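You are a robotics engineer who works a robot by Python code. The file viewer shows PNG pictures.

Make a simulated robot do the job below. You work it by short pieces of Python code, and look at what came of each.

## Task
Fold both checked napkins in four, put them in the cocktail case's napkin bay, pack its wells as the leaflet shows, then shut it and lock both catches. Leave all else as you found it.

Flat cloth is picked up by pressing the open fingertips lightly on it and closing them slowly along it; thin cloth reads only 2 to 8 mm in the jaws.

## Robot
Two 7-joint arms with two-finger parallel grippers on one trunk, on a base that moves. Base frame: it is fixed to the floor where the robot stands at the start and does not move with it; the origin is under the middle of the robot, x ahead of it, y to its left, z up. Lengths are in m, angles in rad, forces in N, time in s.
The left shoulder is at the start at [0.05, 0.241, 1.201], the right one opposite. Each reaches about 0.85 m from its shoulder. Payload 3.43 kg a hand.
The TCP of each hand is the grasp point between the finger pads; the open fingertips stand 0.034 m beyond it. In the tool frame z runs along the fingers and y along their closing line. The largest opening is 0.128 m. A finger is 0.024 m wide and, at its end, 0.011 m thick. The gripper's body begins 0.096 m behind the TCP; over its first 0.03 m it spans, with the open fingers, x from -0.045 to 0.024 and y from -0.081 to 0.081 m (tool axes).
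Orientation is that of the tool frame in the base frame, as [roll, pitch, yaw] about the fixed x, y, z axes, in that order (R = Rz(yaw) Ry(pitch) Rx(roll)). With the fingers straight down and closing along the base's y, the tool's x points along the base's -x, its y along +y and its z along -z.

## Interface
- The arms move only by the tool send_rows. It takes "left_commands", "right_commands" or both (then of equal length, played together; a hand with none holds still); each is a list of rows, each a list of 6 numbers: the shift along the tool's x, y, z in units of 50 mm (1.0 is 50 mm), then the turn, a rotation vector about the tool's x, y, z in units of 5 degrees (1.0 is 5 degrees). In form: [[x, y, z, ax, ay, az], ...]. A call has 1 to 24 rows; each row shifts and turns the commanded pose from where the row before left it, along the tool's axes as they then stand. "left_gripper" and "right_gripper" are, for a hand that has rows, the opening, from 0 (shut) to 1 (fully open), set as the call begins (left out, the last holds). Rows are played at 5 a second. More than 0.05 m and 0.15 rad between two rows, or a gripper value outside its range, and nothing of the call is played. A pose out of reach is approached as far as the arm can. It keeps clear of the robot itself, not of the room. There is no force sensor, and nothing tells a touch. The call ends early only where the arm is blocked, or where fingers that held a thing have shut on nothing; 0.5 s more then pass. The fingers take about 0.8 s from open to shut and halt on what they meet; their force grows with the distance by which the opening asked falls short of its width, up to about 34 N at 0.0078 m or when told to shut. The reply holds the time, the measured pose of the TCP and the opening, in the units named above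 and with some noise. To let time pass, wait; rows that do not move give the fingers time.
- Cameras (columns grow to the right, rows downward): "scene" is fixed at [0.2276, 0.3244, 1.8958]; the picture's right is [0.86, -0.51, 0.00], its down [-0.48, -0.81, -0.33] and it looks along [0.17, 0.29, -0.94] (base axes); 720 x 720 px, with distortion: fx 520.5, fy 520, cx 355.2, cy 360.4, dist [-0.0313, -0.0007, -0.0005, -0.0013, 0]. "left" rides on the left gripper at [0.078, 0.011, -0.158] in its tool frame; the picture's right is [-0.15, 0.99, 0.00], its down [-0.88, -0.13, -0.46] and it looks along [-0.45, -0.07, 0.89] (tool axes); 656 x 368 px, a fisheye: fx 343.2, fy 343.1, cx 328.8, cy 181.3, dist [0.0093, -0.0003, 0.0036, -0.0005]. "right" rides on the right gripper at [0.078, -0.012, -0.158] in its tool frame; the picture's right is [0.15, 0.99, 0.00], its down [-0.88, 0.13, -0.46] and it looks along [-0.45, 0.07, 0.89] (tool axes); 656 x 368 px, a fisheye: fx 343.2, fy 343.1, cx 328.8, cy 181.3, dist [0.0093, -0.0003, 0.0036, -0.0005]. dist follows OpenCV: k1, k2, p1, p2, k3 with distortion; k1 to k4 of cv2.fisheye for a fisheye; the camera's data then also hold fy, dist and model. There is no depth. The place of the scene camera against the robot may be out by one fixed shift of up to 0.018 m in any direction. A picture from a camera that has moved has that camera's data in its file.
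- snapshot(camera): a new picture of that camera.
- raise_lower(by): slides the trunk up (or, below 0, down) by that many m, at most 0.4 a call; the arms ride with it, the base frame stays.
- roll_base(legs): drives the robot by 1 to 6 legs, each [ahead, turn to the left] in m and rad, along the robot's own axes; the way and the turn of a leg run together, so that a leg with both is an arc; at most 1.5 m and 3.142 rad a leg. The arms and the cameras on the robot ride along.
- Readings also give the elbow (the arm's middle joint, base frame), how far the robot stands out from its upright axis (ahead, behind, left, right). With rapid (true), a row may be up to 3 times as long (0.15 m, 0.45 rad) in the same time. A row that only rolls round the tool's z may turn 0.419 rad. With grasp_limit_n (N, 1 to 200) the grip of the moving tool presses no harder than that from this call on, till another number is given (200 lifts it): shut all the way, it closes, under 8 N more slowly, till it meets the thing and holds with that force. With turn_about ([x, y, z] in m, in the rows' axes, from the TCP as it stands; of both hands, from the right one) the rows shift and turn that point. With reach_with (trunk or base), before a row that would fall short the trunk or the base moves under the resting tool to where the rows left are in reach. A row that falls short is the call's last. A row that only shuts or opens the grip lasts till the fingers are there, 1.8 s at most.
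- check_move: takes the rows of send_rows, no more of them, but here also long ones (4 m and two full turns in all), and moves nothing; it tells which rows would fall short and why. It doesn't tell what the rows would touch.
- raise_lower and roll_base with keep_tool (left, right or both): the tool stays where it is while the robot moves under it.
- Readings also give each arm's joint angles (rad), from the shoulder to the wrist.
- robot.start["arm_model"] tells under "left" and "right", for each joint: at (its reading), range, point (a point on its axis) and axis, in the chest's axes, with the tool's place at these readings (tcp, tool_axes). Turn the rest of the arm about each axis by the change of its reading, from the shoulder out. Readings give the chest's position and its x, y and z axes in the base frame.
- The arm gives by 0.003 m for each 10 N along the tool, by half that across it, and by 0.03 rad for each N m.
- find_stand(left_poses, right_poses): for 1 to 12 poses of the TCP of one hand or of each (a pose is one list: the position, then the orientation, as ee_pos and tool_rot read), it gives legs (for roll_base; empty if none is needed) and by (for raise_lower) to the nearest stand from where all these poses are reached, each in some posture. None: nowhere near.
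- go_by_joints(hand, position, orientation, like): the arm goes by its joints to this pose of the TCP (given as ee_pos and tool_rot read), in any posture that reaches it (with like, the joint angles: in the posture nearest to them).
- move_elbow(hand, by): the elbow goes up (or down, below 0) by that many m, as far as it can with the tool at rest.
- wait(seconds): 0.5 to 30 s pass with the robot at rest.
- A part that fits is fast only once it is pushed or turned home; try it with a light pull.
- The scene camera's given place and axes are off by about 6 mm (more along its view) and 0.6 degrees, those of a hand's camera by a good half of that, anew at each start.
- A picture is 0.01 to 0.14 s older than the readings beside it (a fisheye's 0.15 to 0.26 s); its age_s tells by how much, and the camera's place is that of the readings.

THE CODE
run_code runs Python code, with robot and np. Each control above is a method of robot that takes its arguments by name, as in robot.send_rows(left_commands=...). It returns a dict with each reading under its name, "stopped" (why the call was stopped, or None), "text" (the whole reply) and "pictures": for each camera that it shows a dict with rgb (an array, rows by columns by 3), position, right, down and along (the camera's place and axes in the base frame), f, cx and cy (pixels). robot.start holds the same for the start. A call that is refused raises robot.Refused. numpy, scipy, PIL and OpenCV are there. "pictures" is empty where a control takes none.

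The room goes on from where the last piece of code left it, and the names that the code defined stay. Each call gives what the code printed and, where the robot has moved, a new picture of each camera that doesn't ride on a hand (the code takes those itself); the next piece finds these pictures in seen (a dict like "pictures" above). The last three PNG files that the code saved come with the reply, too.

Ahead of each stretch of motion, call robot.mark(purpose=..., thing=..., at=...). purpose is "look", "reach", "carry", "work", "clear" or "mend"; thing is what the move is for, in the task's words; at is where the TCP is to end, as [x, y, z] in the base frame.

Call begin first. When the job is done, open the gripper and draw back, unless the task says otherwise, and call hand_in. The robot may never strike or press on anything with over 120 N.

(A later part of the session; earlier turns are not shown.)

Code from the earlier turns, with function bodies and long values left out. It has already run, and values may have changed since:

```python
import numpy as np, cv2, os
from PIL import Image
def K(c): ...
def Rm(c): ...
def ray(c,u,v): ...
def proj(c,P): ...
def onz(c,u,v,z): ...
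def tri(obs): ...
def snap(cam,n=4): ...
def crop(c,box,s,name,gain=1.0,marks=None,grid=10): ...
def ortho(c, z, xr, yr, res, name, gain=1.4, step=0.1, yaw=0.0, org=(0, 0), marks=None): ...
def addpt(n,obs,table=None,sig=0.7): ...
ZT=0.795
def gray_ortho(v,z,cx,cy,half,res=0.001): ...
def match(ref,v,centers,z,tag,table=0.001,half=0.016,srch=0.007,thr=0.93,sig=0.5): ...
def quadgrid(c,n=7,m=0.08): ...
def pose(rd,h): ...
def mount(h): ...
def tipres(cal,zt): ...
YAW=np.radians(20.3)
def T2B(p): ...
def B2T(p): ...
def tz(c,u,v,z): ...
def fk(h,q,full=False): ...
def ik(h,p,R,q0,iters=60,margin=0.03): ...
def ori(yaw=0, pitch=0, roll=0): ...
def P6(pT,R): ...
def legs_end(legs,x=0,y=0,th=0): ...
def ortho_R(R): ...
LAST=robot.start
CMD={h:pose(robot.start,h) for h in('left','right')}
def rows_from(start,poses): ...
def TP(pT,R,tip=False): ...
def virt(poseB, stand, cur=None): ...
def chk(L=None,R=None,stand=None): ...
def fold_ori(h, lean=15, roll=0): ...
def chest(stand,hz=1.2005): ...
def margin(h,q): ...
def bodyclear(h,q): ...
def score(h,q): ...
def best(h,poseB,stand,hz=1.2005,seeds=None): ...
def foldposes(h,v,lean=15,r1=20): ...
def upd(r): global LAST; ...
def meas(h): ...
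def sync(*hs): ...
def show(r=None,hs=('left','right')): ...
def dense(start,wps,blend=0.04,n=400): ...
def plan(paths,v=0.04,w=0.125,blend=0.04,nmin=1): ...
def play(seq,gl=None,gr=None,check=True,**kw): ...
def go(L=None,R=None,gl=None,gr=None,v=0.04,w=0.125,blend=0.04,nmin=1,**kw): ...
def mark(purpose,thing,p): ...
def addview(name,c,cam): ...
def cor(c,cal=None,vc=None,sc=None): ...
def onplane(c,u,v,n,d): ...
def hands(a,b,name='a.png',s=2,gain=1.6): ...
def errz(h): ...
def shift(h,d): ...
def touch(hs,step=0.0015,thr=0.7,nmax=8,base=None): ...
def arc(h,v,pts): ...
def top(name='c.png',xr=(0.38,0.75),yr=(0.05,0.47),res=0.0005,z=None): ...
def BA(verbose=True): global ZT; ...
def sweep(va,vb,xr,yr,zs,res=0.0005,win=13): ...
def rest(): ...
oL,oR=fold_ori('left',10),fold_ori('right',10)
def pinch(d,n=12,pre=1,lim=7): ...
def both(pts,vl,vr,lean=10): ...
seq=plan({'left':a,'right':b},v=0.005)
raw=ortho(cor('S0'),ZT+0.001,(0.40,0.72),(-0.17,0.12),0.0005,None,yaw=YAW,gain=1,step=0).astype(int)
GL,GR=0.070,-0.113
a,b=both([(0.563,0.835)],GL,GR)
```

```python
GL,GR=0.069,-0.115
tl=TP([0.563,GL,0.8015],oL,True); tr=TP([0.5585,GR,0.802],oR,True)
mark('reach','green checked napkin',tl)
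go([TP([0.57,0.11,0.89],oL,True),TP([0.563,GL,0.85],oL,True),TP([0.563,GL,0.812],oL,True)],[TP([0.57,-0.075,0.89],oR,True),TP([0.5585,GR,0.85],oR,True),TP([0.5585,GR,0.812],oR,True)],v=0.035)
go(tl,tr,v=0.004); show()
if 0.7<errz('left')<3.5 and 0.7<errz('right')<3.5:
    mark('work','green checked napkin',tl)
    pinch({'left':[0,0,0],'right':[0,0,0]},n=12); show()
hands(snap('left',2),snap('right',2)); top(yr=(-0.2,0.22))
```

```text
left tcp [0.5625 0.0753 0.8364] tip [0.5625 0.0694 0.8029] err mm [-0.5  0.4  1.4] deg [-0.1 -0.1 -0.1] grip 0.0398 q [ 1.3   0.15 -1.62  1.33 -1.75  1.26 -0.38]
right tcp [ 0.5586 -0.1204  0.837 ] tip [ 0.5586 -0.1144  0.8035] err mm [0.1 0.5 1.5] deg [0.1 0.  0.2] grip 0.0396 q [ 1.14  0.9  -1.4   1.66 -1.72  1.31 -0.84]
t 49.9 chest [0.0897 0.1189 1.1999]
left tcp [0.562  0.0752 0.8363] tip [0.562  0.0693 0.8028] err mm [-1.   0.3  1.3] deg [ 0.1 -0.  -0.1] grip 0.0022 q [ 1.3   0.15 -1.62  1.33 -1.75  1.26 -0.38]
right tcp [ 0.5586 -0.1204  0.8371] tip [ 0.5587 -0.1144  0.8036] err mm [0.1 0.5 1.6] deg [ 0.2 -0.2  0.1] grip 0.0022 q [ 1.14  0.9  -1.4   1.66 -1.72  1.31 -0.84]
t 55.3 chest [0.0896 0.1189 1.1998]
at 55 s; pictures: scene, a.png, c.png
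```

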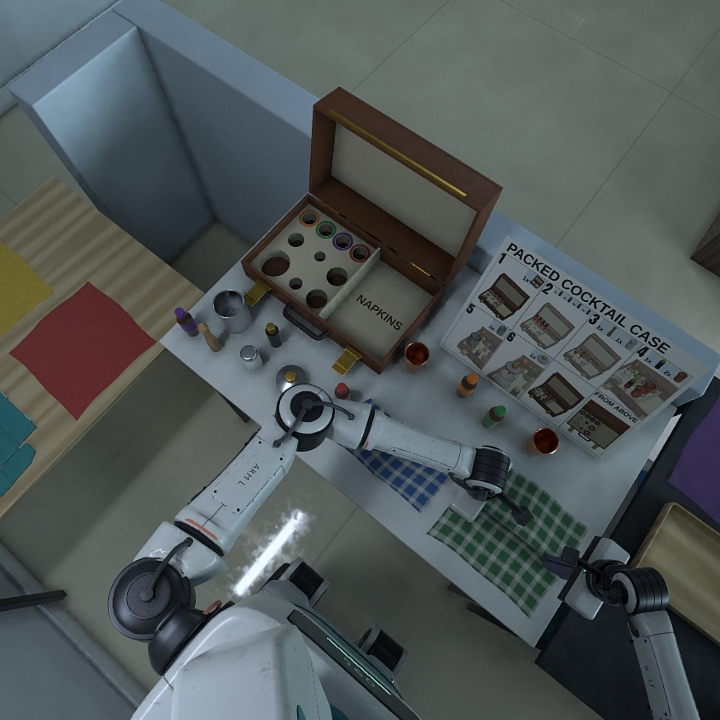

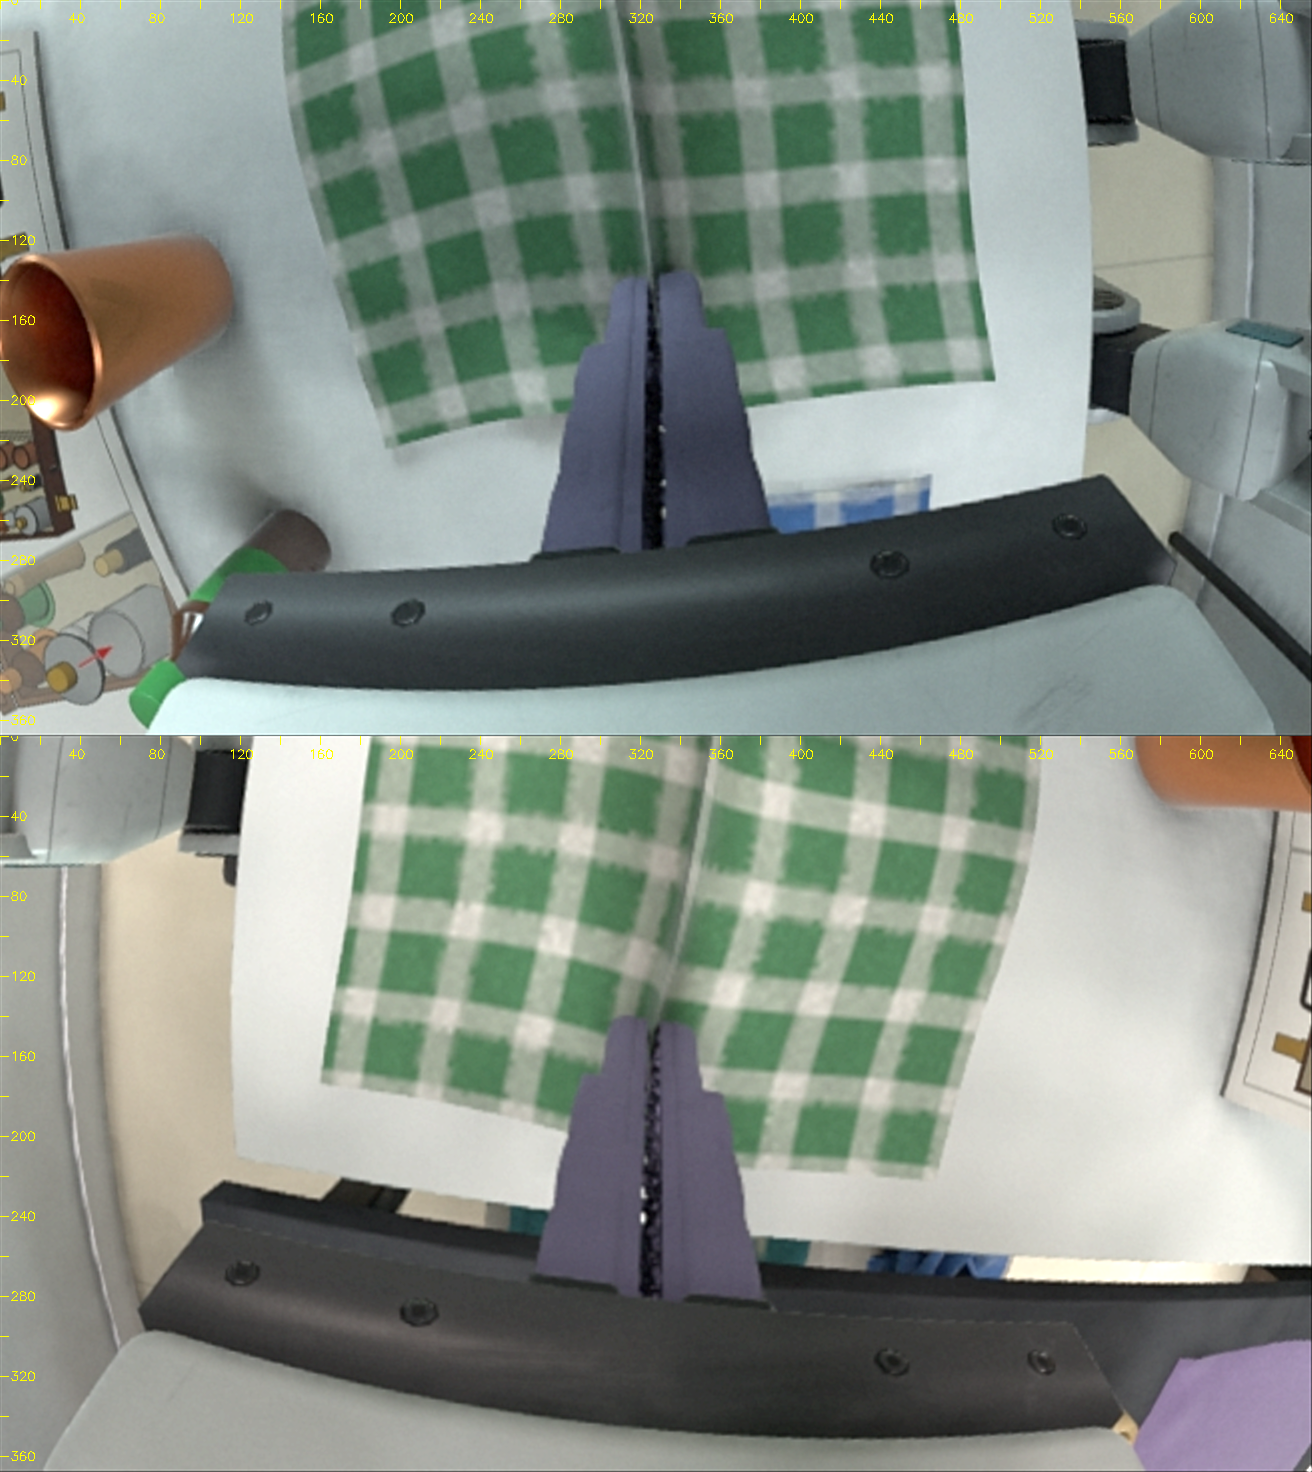

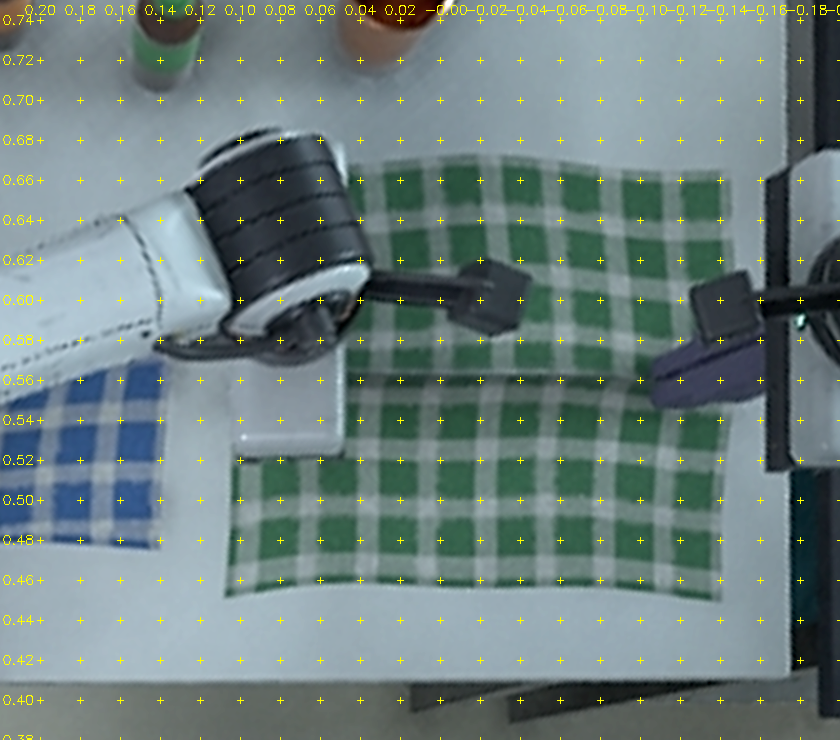

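```python
a,b=both([(0.555,0.84),(0.505,0.905),(0.465,0.932)],GL,GR)
mark('work','green checked napkin',TP([0.59,GL,0.807],oL,True))
go(a,b,v=0.02,gl=0,gr=0,grasp_limit_n=15); show()
h1=(snap('left',1),snap('right',1)); hands(*h1,name='b.png',s=1.5)
if min(LAST['left_grip_width'],LAST['right_grip_width'])>0.0012:
    a,b=both([(0.475,0.906),(0.533,0.855),(0.592,0.807)],GL,GR)
    go(a,b,v=0.014); show()
hands(snap('left',2),snap('right',2)); top(yr=(-0.2,0.22))
```

```text
left tcp [0.4644 0.0747 0.966 ] tip [0.4644 0.0688 0.9325] err mm [-0.6 -0.2  0.5] deg [-0.  -0.1 -0.1] grip 0.0019 q [ 1.49  0.24 -1.5   1.82 -1.63  1.47  0.  ]
right tcp [ 0.465  -0.121   0.9653] tip [ 0.465  -0.1152  0.9318] err mm [-0.  -0.1 -0.2] deg [-0. -0. -0.] grip 0.0022 q [ 1.29  1.15 -1.25  2.14 -1.54  1.54 -0.6 ]
t 57.9 chest [0.09   0.1186 1.1998]
left tcp [0.5909 0.0749 0.8407] tip [0.5909 0.0691 0.8072] err mm [-1.1  0.   0.2] deg [ 0.1 -0.  -0.1] grip 0.0019 q [ 1.31  0.1  -1.59  1.19 -1.71  1.28 -0.49]
right tcp [ 0.5919 -0.1206  0.8398] tip [ 0.5919 -0.1148  0.8063] err mm [-0.1  0.3 -0.7] deg [-0.   0.1  0. ] grip 0.0022 q [ 1.17  0.82 -1.38  1.51 -1.7   1.34 -0.91]
t 62.4 chest [0.09   0.1188 1.1995]
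at 62 s; pictures: scene, b.png, a.png, c.png
```

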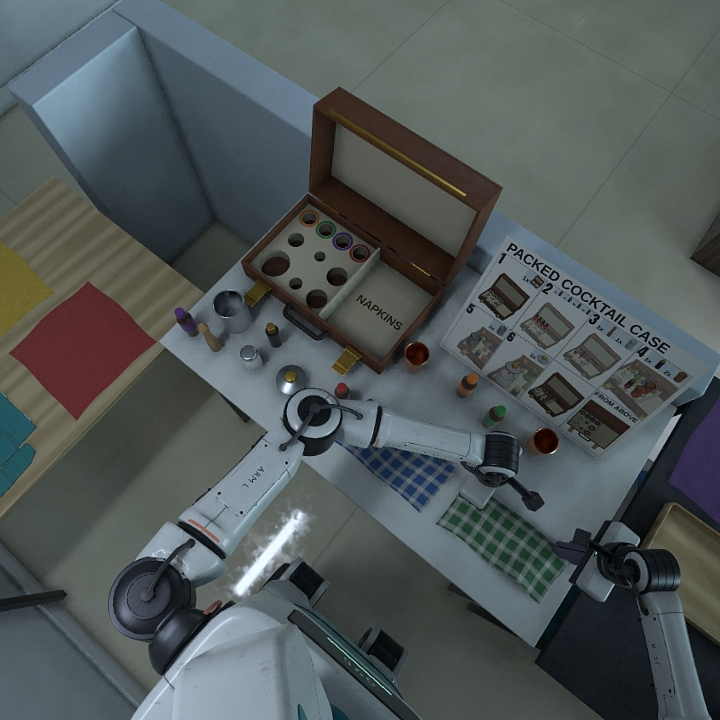

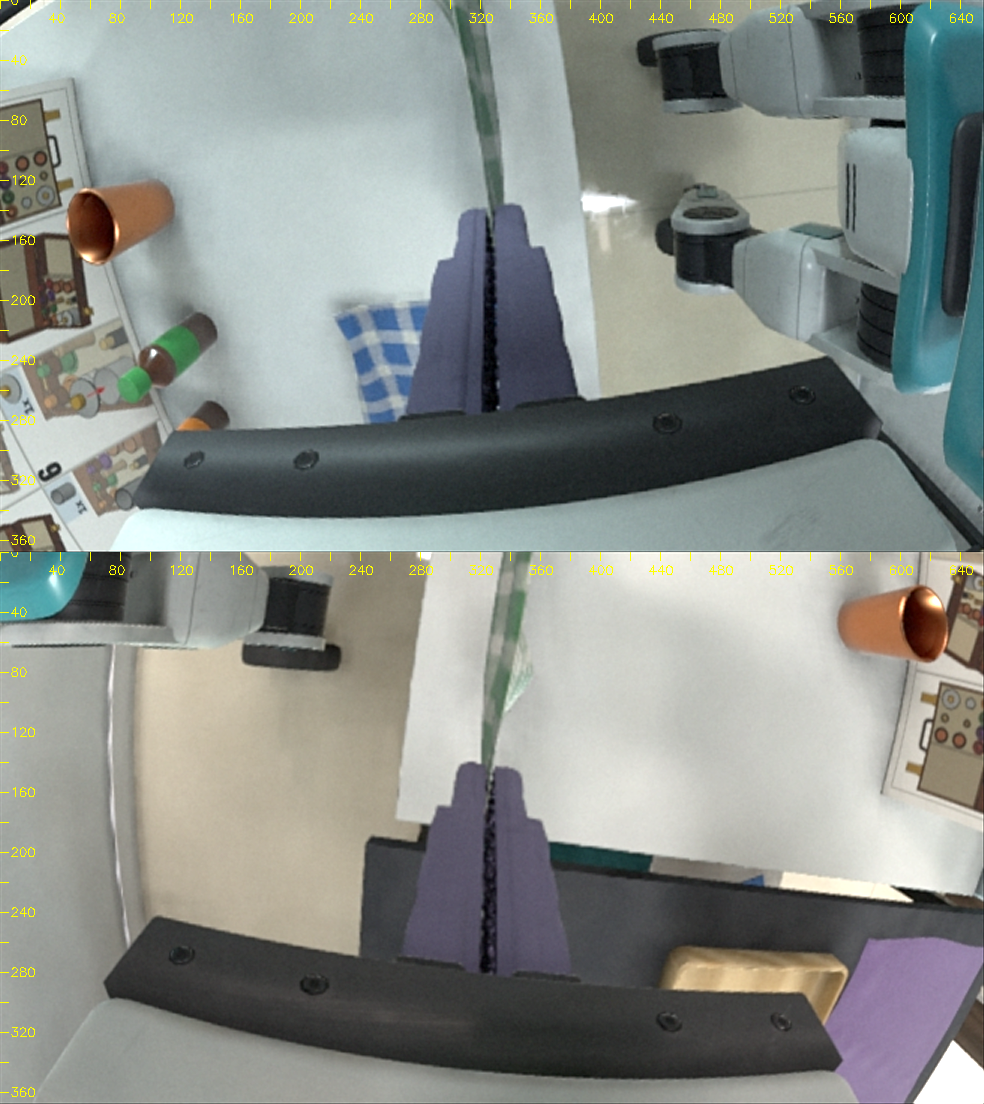

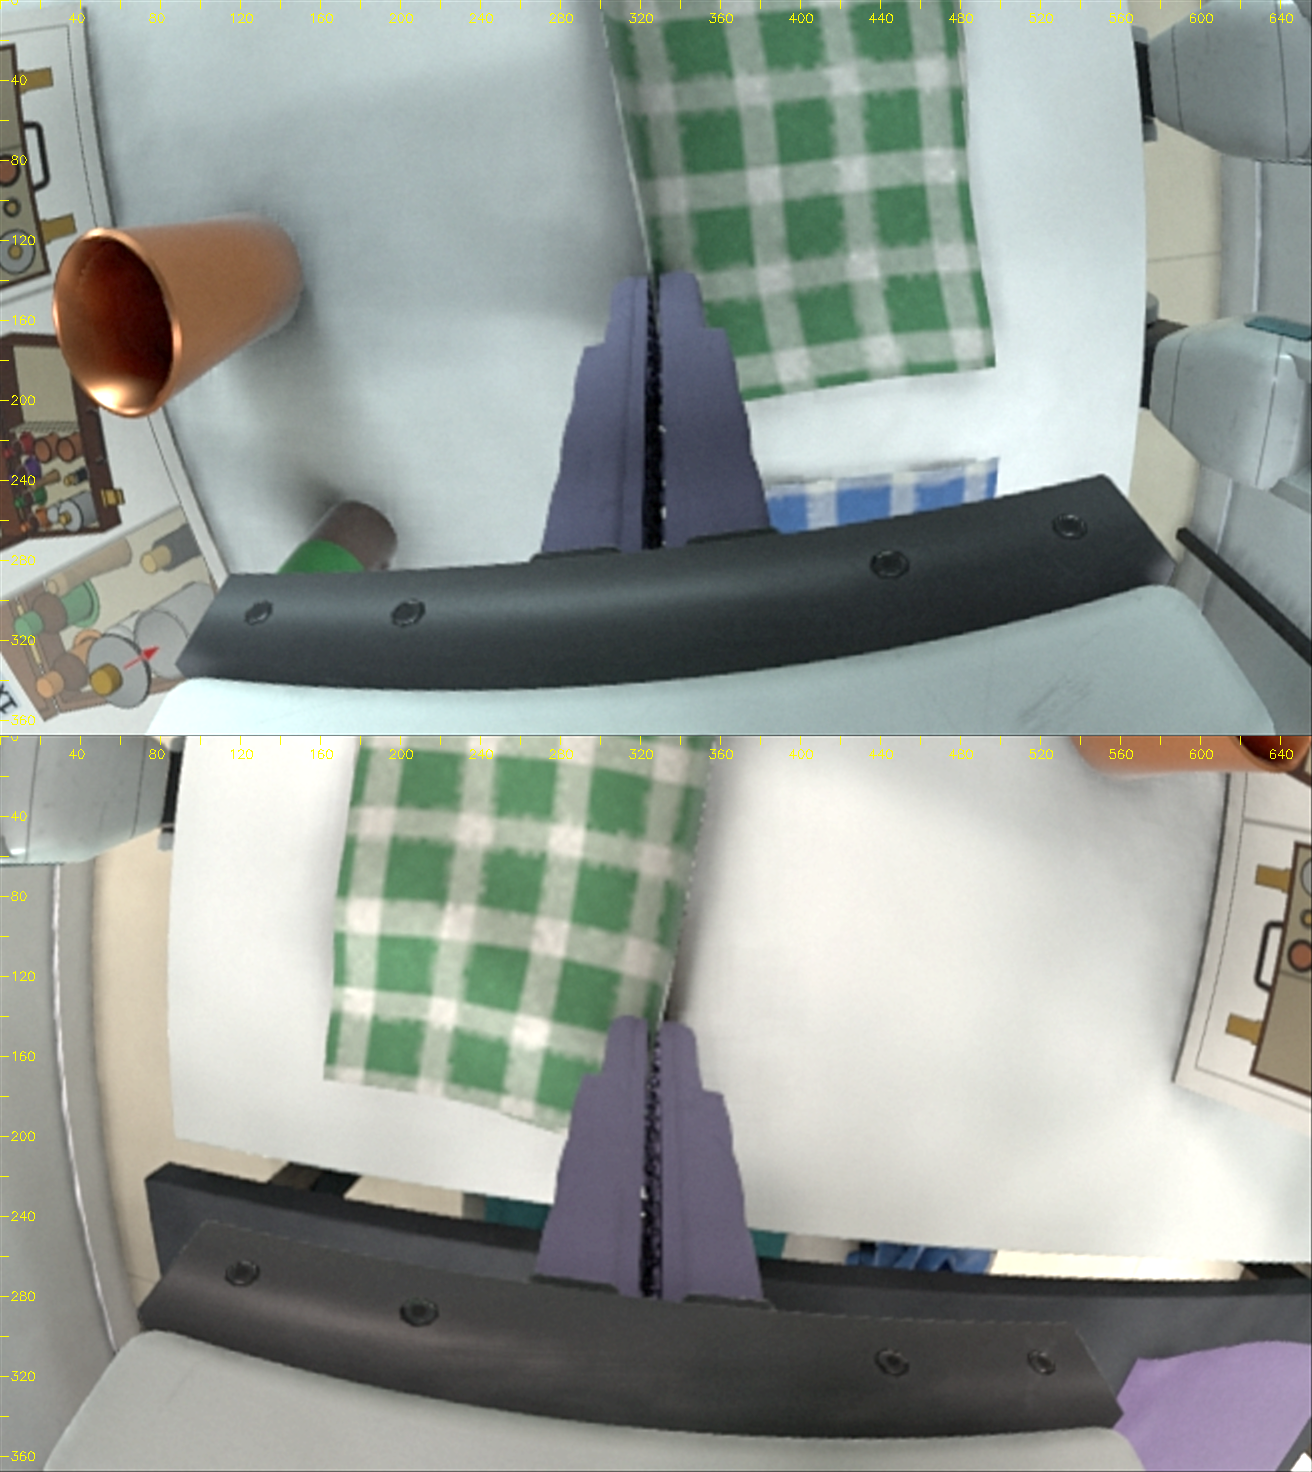

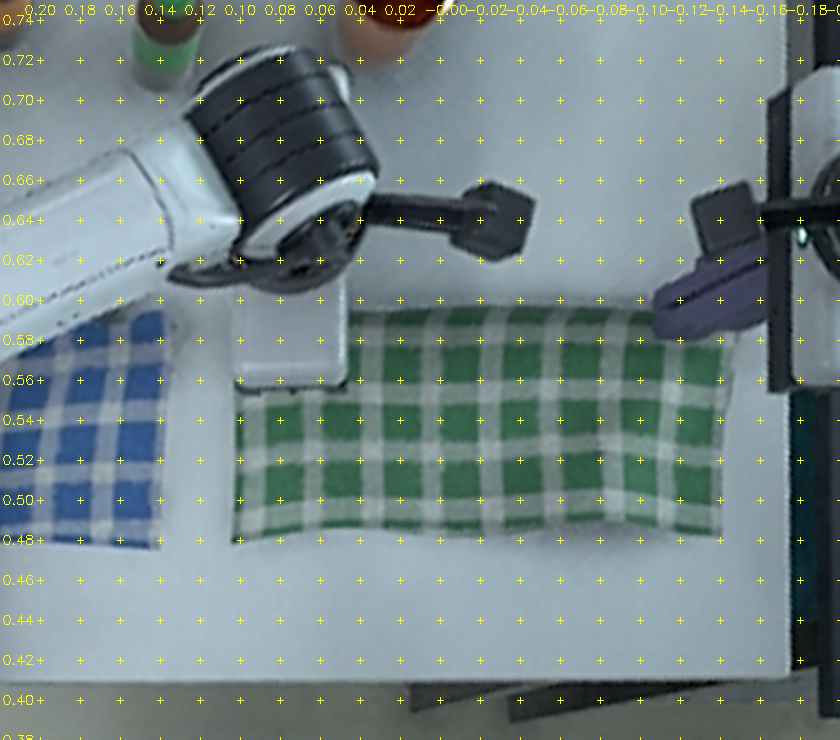

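```python
a,b=both([(0.599,0.806),(0.607,0.806)],GL,GR)
mark('clear','green checked napkin',TP([0.607,GL,0.86],oL,True))
play(plan({'left':a,'right':b},v=0.005),gl=0.04,gr=0.04)
hl=TP([0.54,0.26,0.87],ori(180),True); hr=TP([0.546,-0.02,0.87],ori(-180),True)
mark('reach','both checked napkins',hl)
go([TP([0.608,GL,0.845],oL,True),TP([0.585,0.15,0.885],ori(120,-5),True),hl],[TP([0.608,GR,0.845],oR,True),TP([0.585,-0.09,0.88],ori(-120,-5),True),hr],v=0.035,w=0.14,blend=0.03); show()
rest()
addview('L7',snap('left',3),'left'); addview('R7',snap('right',3),'right'); hands('L7','R7')
Image.fromarray(np.hstack([ortho(cor(k),0.80,(0.44,0.66),yr,0.0004,None,yaw=YAW,step=0.02) for k,yr in(('L7',(0.12,0.42)),('R7',(-0.17,0.12)))])).save('b.png')
def ortho2(k,z,xr,yr,res,gain=1.3):
    ortho(cor(k),z,xr,yr,res,'tmp.jpg',yaw=YAW,step=0.02,gain=gain); return np.array(Image.open('tmp.jpg'))
Image.fromarray(np.vstack([ortho2('L7',0.80,(0.44,0.66),(0.10,0.42),0.0003),ortho2('R7',0.80,(0.44,0.66),(-0.18,0.14),0.0003,1.1)])).save('b.png')
```

```text
left tcp [0.5394 0.2601 0.9042] tip [0.5396 0.2602 0.8702] err mm [-0.6  0.1  0.2] deg [ 0.1 -0.3  0.1] grip 0.0401 q [ 1.4   0.63 -1.54  1.78 -1.73  1.53  1.16]
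right tcp [ 0.5456 -0.021   0.9031] tip [ 0.5458 -0.0209  0.8691] err mm [-0.4 -1.  -0.9] deg [ 0.1 -0.3  0.1] grip 0.0401 q [ 1.26  0.6  -1.36  1.75 -1.82  1.64  1.11]
t 67.3 chest [0.0901 0.1185 1.2004]
at 68 s; pictures: scene, a.png, b.png
```

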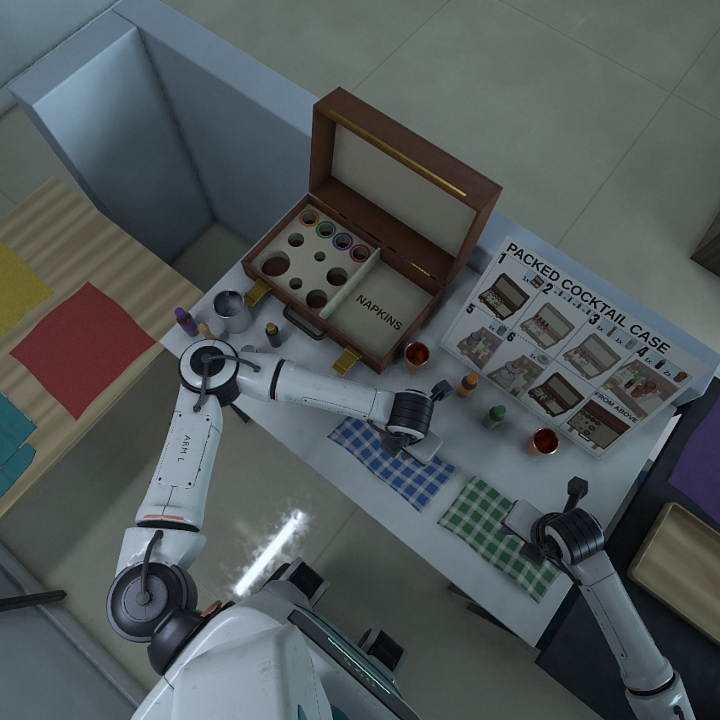

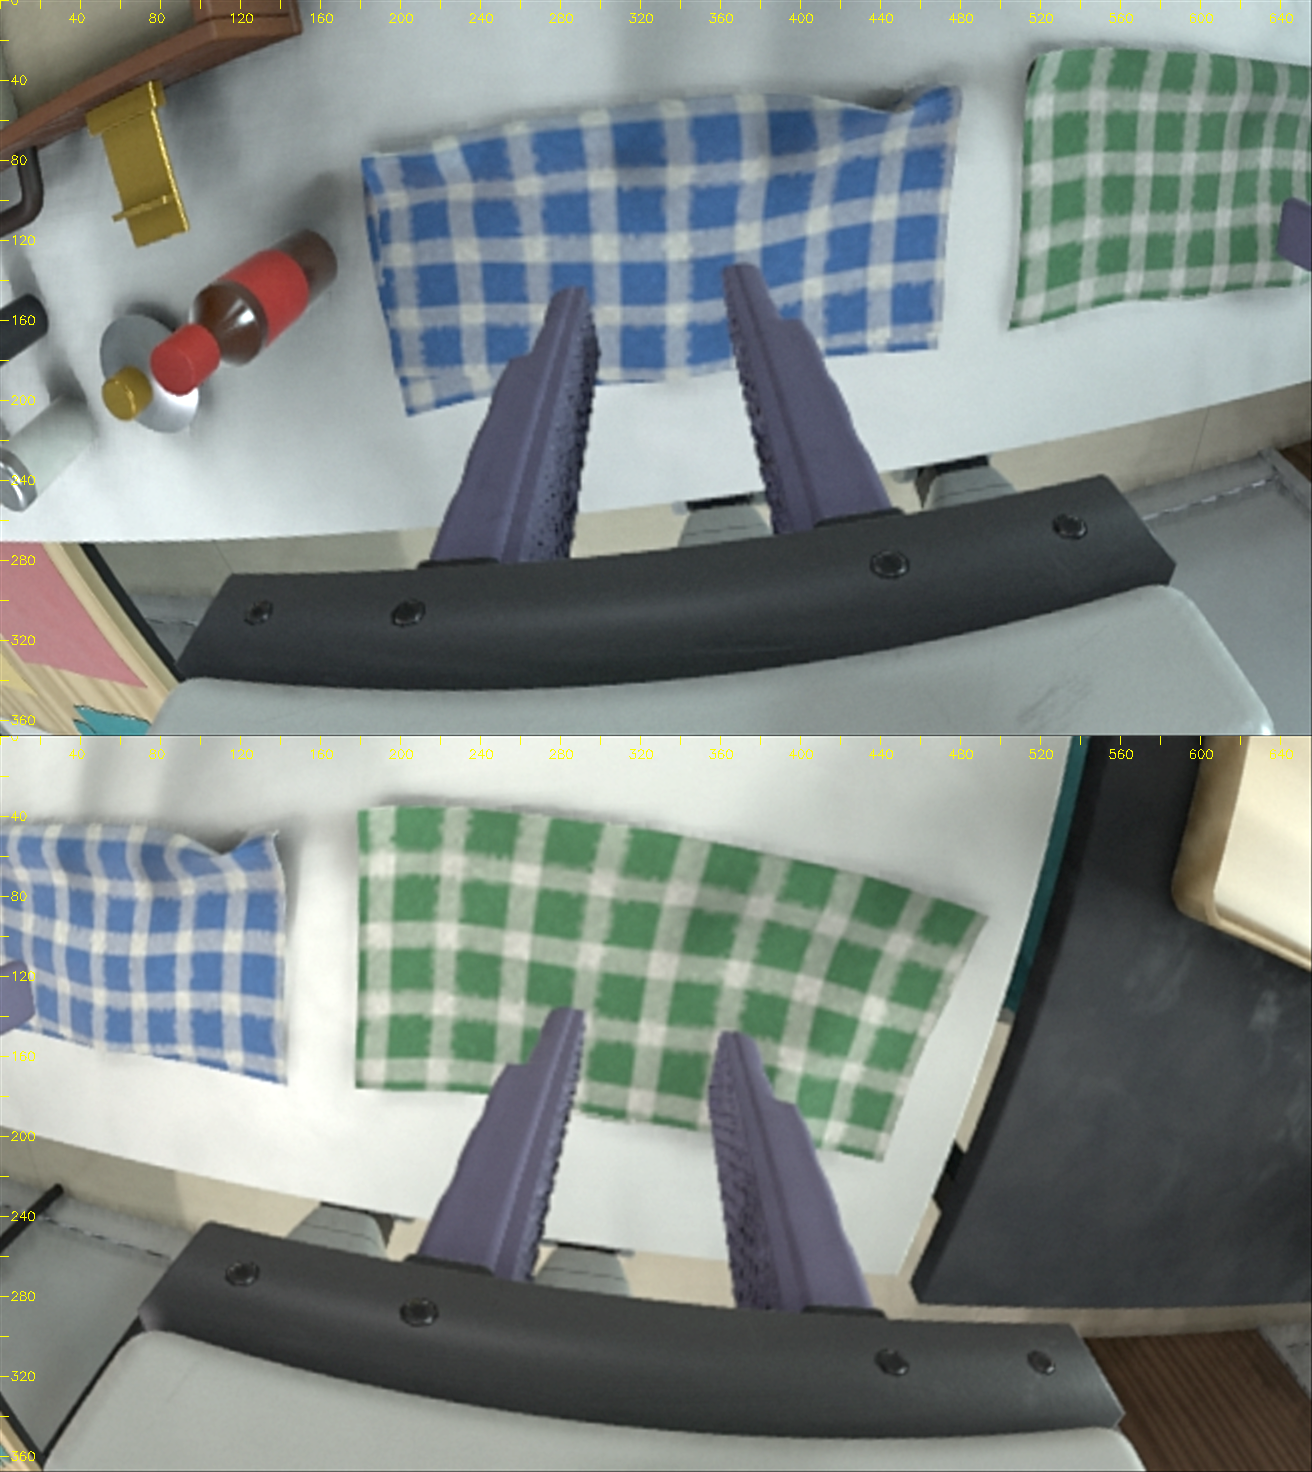

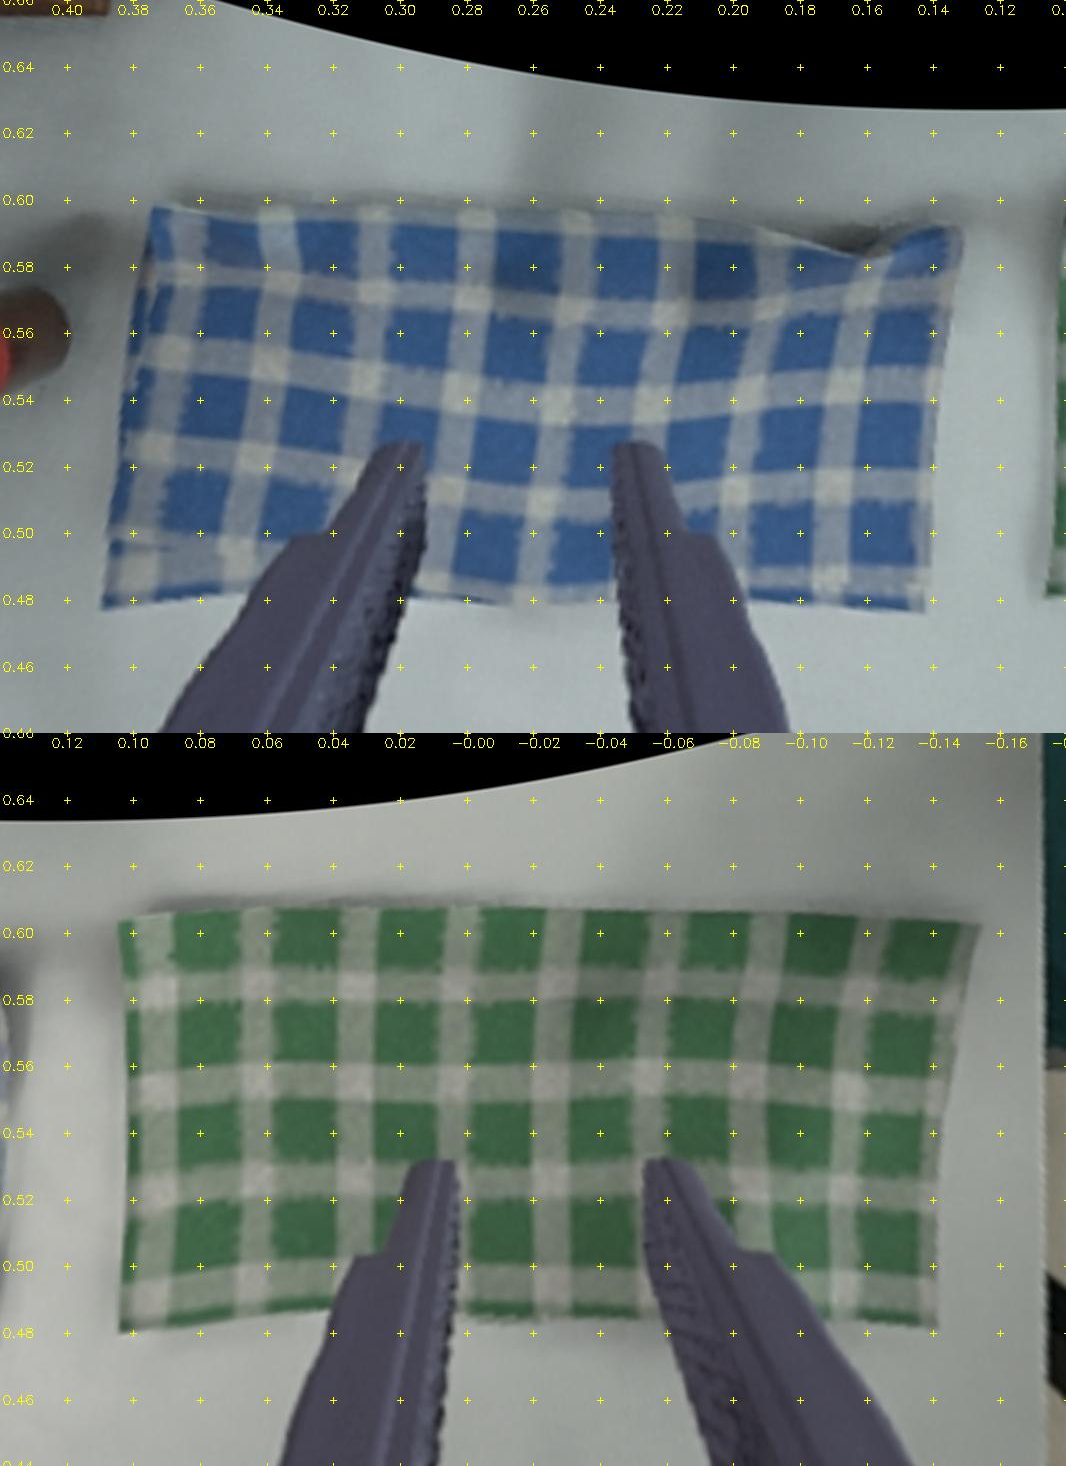

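```python
tl=TP([0.540,0.260,0.8003],ori(178),True); tr=TP([0.546,-0.0205,0.801],ori(-181),True)
mark('reach','both checked napkins',tl)
go(TP([0.540,0.260,0.811],tl[1],True),TP([0.546,-0.0205,0.811],tr[1],True),v=0.025)
go(tl,tr,v=0.004); show()
if 0.7<errz('left')<3.5 and 0.7<errz('right')<3.5:
    mark('work','both checked napkins',tl)
    pinch({'left':[0,0,0],'right':[0,0,0]},n=12); show()
hands(snap('left',2),snap('right',2)); top(yr=(-0.2,0.42),res=0.0006)
```

```text
left tcp [0.5393 0.2599 0.8353] tip [0.5394 0.26   0.8013] err mm [-0.7 -0.1  1. ] deg [ 0.1 -0.2  0.2] grip 0.0401 q [ 1.28  0.6  -1.6   1.71 -1.84  1.41  1.1 ]
right tcp [ 0.5455 -0.0208  0.8358] tip [ 0.5455 -0.0208  0.8018] err mm [-0.5 -0.3  0.8] deg [ 0.  -0.   0.1] grip 0.0401 q [ 1.15  0.58 -1.43  1.68 -1.92  1.52  1.1 ]
t 69.9 chest [0.0895 0.1187 1.2006]
left tcp [0.5389 0.2601 0.8352] tip [0.5391 0.2601 0.8012] err mm [-1.1  0.1  0.9] deg [-0.  -0.3  0.1] grip 0.0019 q [ 1.28  0.61 -1.6   1.71 -1.84  1.41  1.1 ]
right tcp [ 0.5459 -0.02    0.8358] tip [ 0.546  -0.0201  0.8018] err mm [-0.1  0.5  0.8] deg [-0.1 -0.2  0.2] grip 0.0022 q [ 1.16  0.58 -1.43  1.68 -1.93  1.52  1.1 ]
t 75.8 chest [0.0896 0.1187 1.2005]
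at 76 s; pictures: scene, a.png, c.png
```

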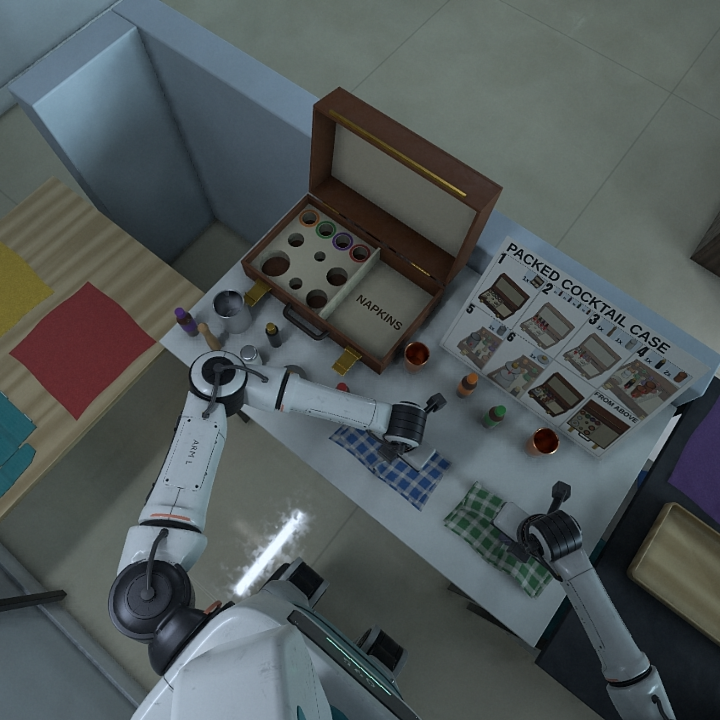

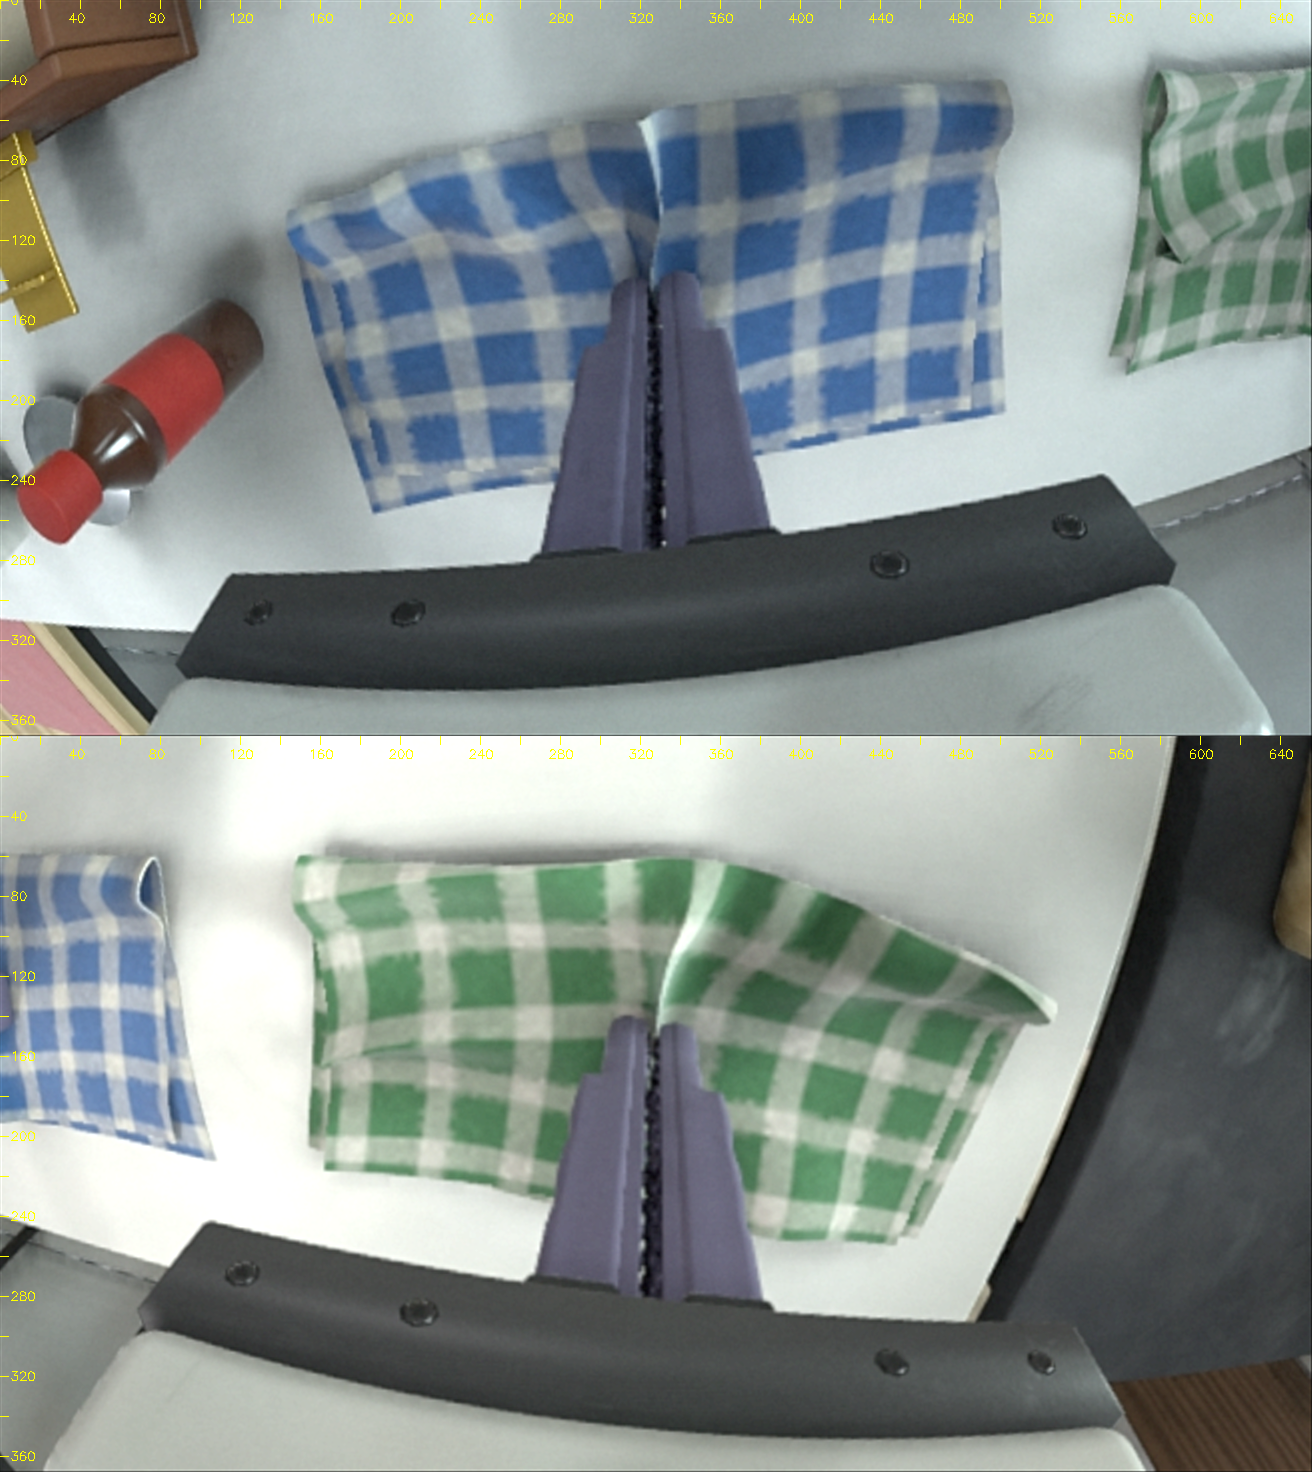

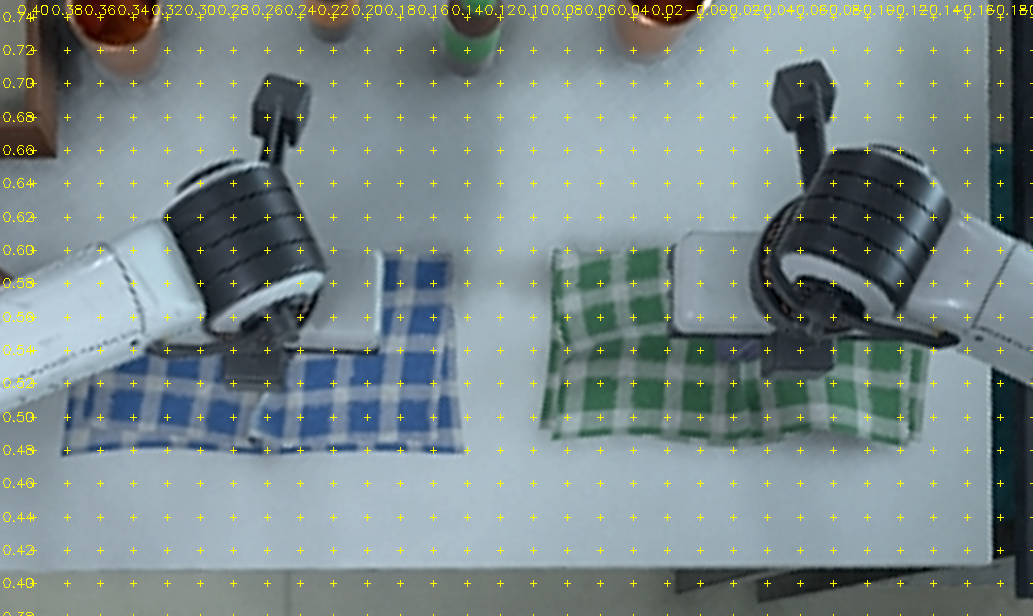

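```python
mark('mend','both checked napkins',shift('left',[0.012,0,0]))
go(shift('left',[0.011,0,0]),shift('right',[0.013,0,0]),v=0.004,check=False); show()
hands(snap('left',1),snap('right',1),name='b.png')
for g in (0.016,0.028,0.041):
    play({h:[CMD[h]] for h in('left','right')},gl=g,gr=g,check=False,grasp_limit_n=15)
show()
hands(snap('left',2),snap('right',2)); top(yr=(-0.2,0.42),res=0.0006)
```

```text
left tcp [0.5495 0.2598 0.8352] tip [0.5495 0.2598 0.8012] err mm [-1.5 -0.2  0.9] deg [ 0.  -0.1  0.1] grip 0.0019 q [ 1.28  0.59 -1.6   1.66 -1.83  1.41  1.07]
right tcp [ 0.5579 -0.0205  0.8358] tip [ 0.558  -0.0206  0.8018] err mm [-1.1 -0.   0.8] deg [-0.1 -0.1  0.2] grip 0.0022 q [ 1.16  0.56 -1.42  1.62 -1.92  1.52  1.06]
t 77.3 chest [0.0895 0.1187 1.2005]
left tcp [0.55   0.2601 0.8352] tip [0.5501 0.2601 0.8012] err mm [-1.   0.1  0.9] deg [ 0.  -0.1 -0.1] grip 0.0403 q [ 1.28  0.59 -1.6   1.66 -1.83  1.41  1.06]
right tcp [ 0.5587 -0.0206  0.8358] tip [ 0.5589 -0.0206  0.8018] err mm [-0.3 -0.1  0.8] deg [-0.  -0.3  0.3] grip 0.0403 q [ 1.16  0.56 -1.42  1.62 -1.92  1.51  1.06]
t 79.7 chest [0.0896 0.1187 1.2005]
at 80 s; pictures: scene, b.png, a.png, c.png
```

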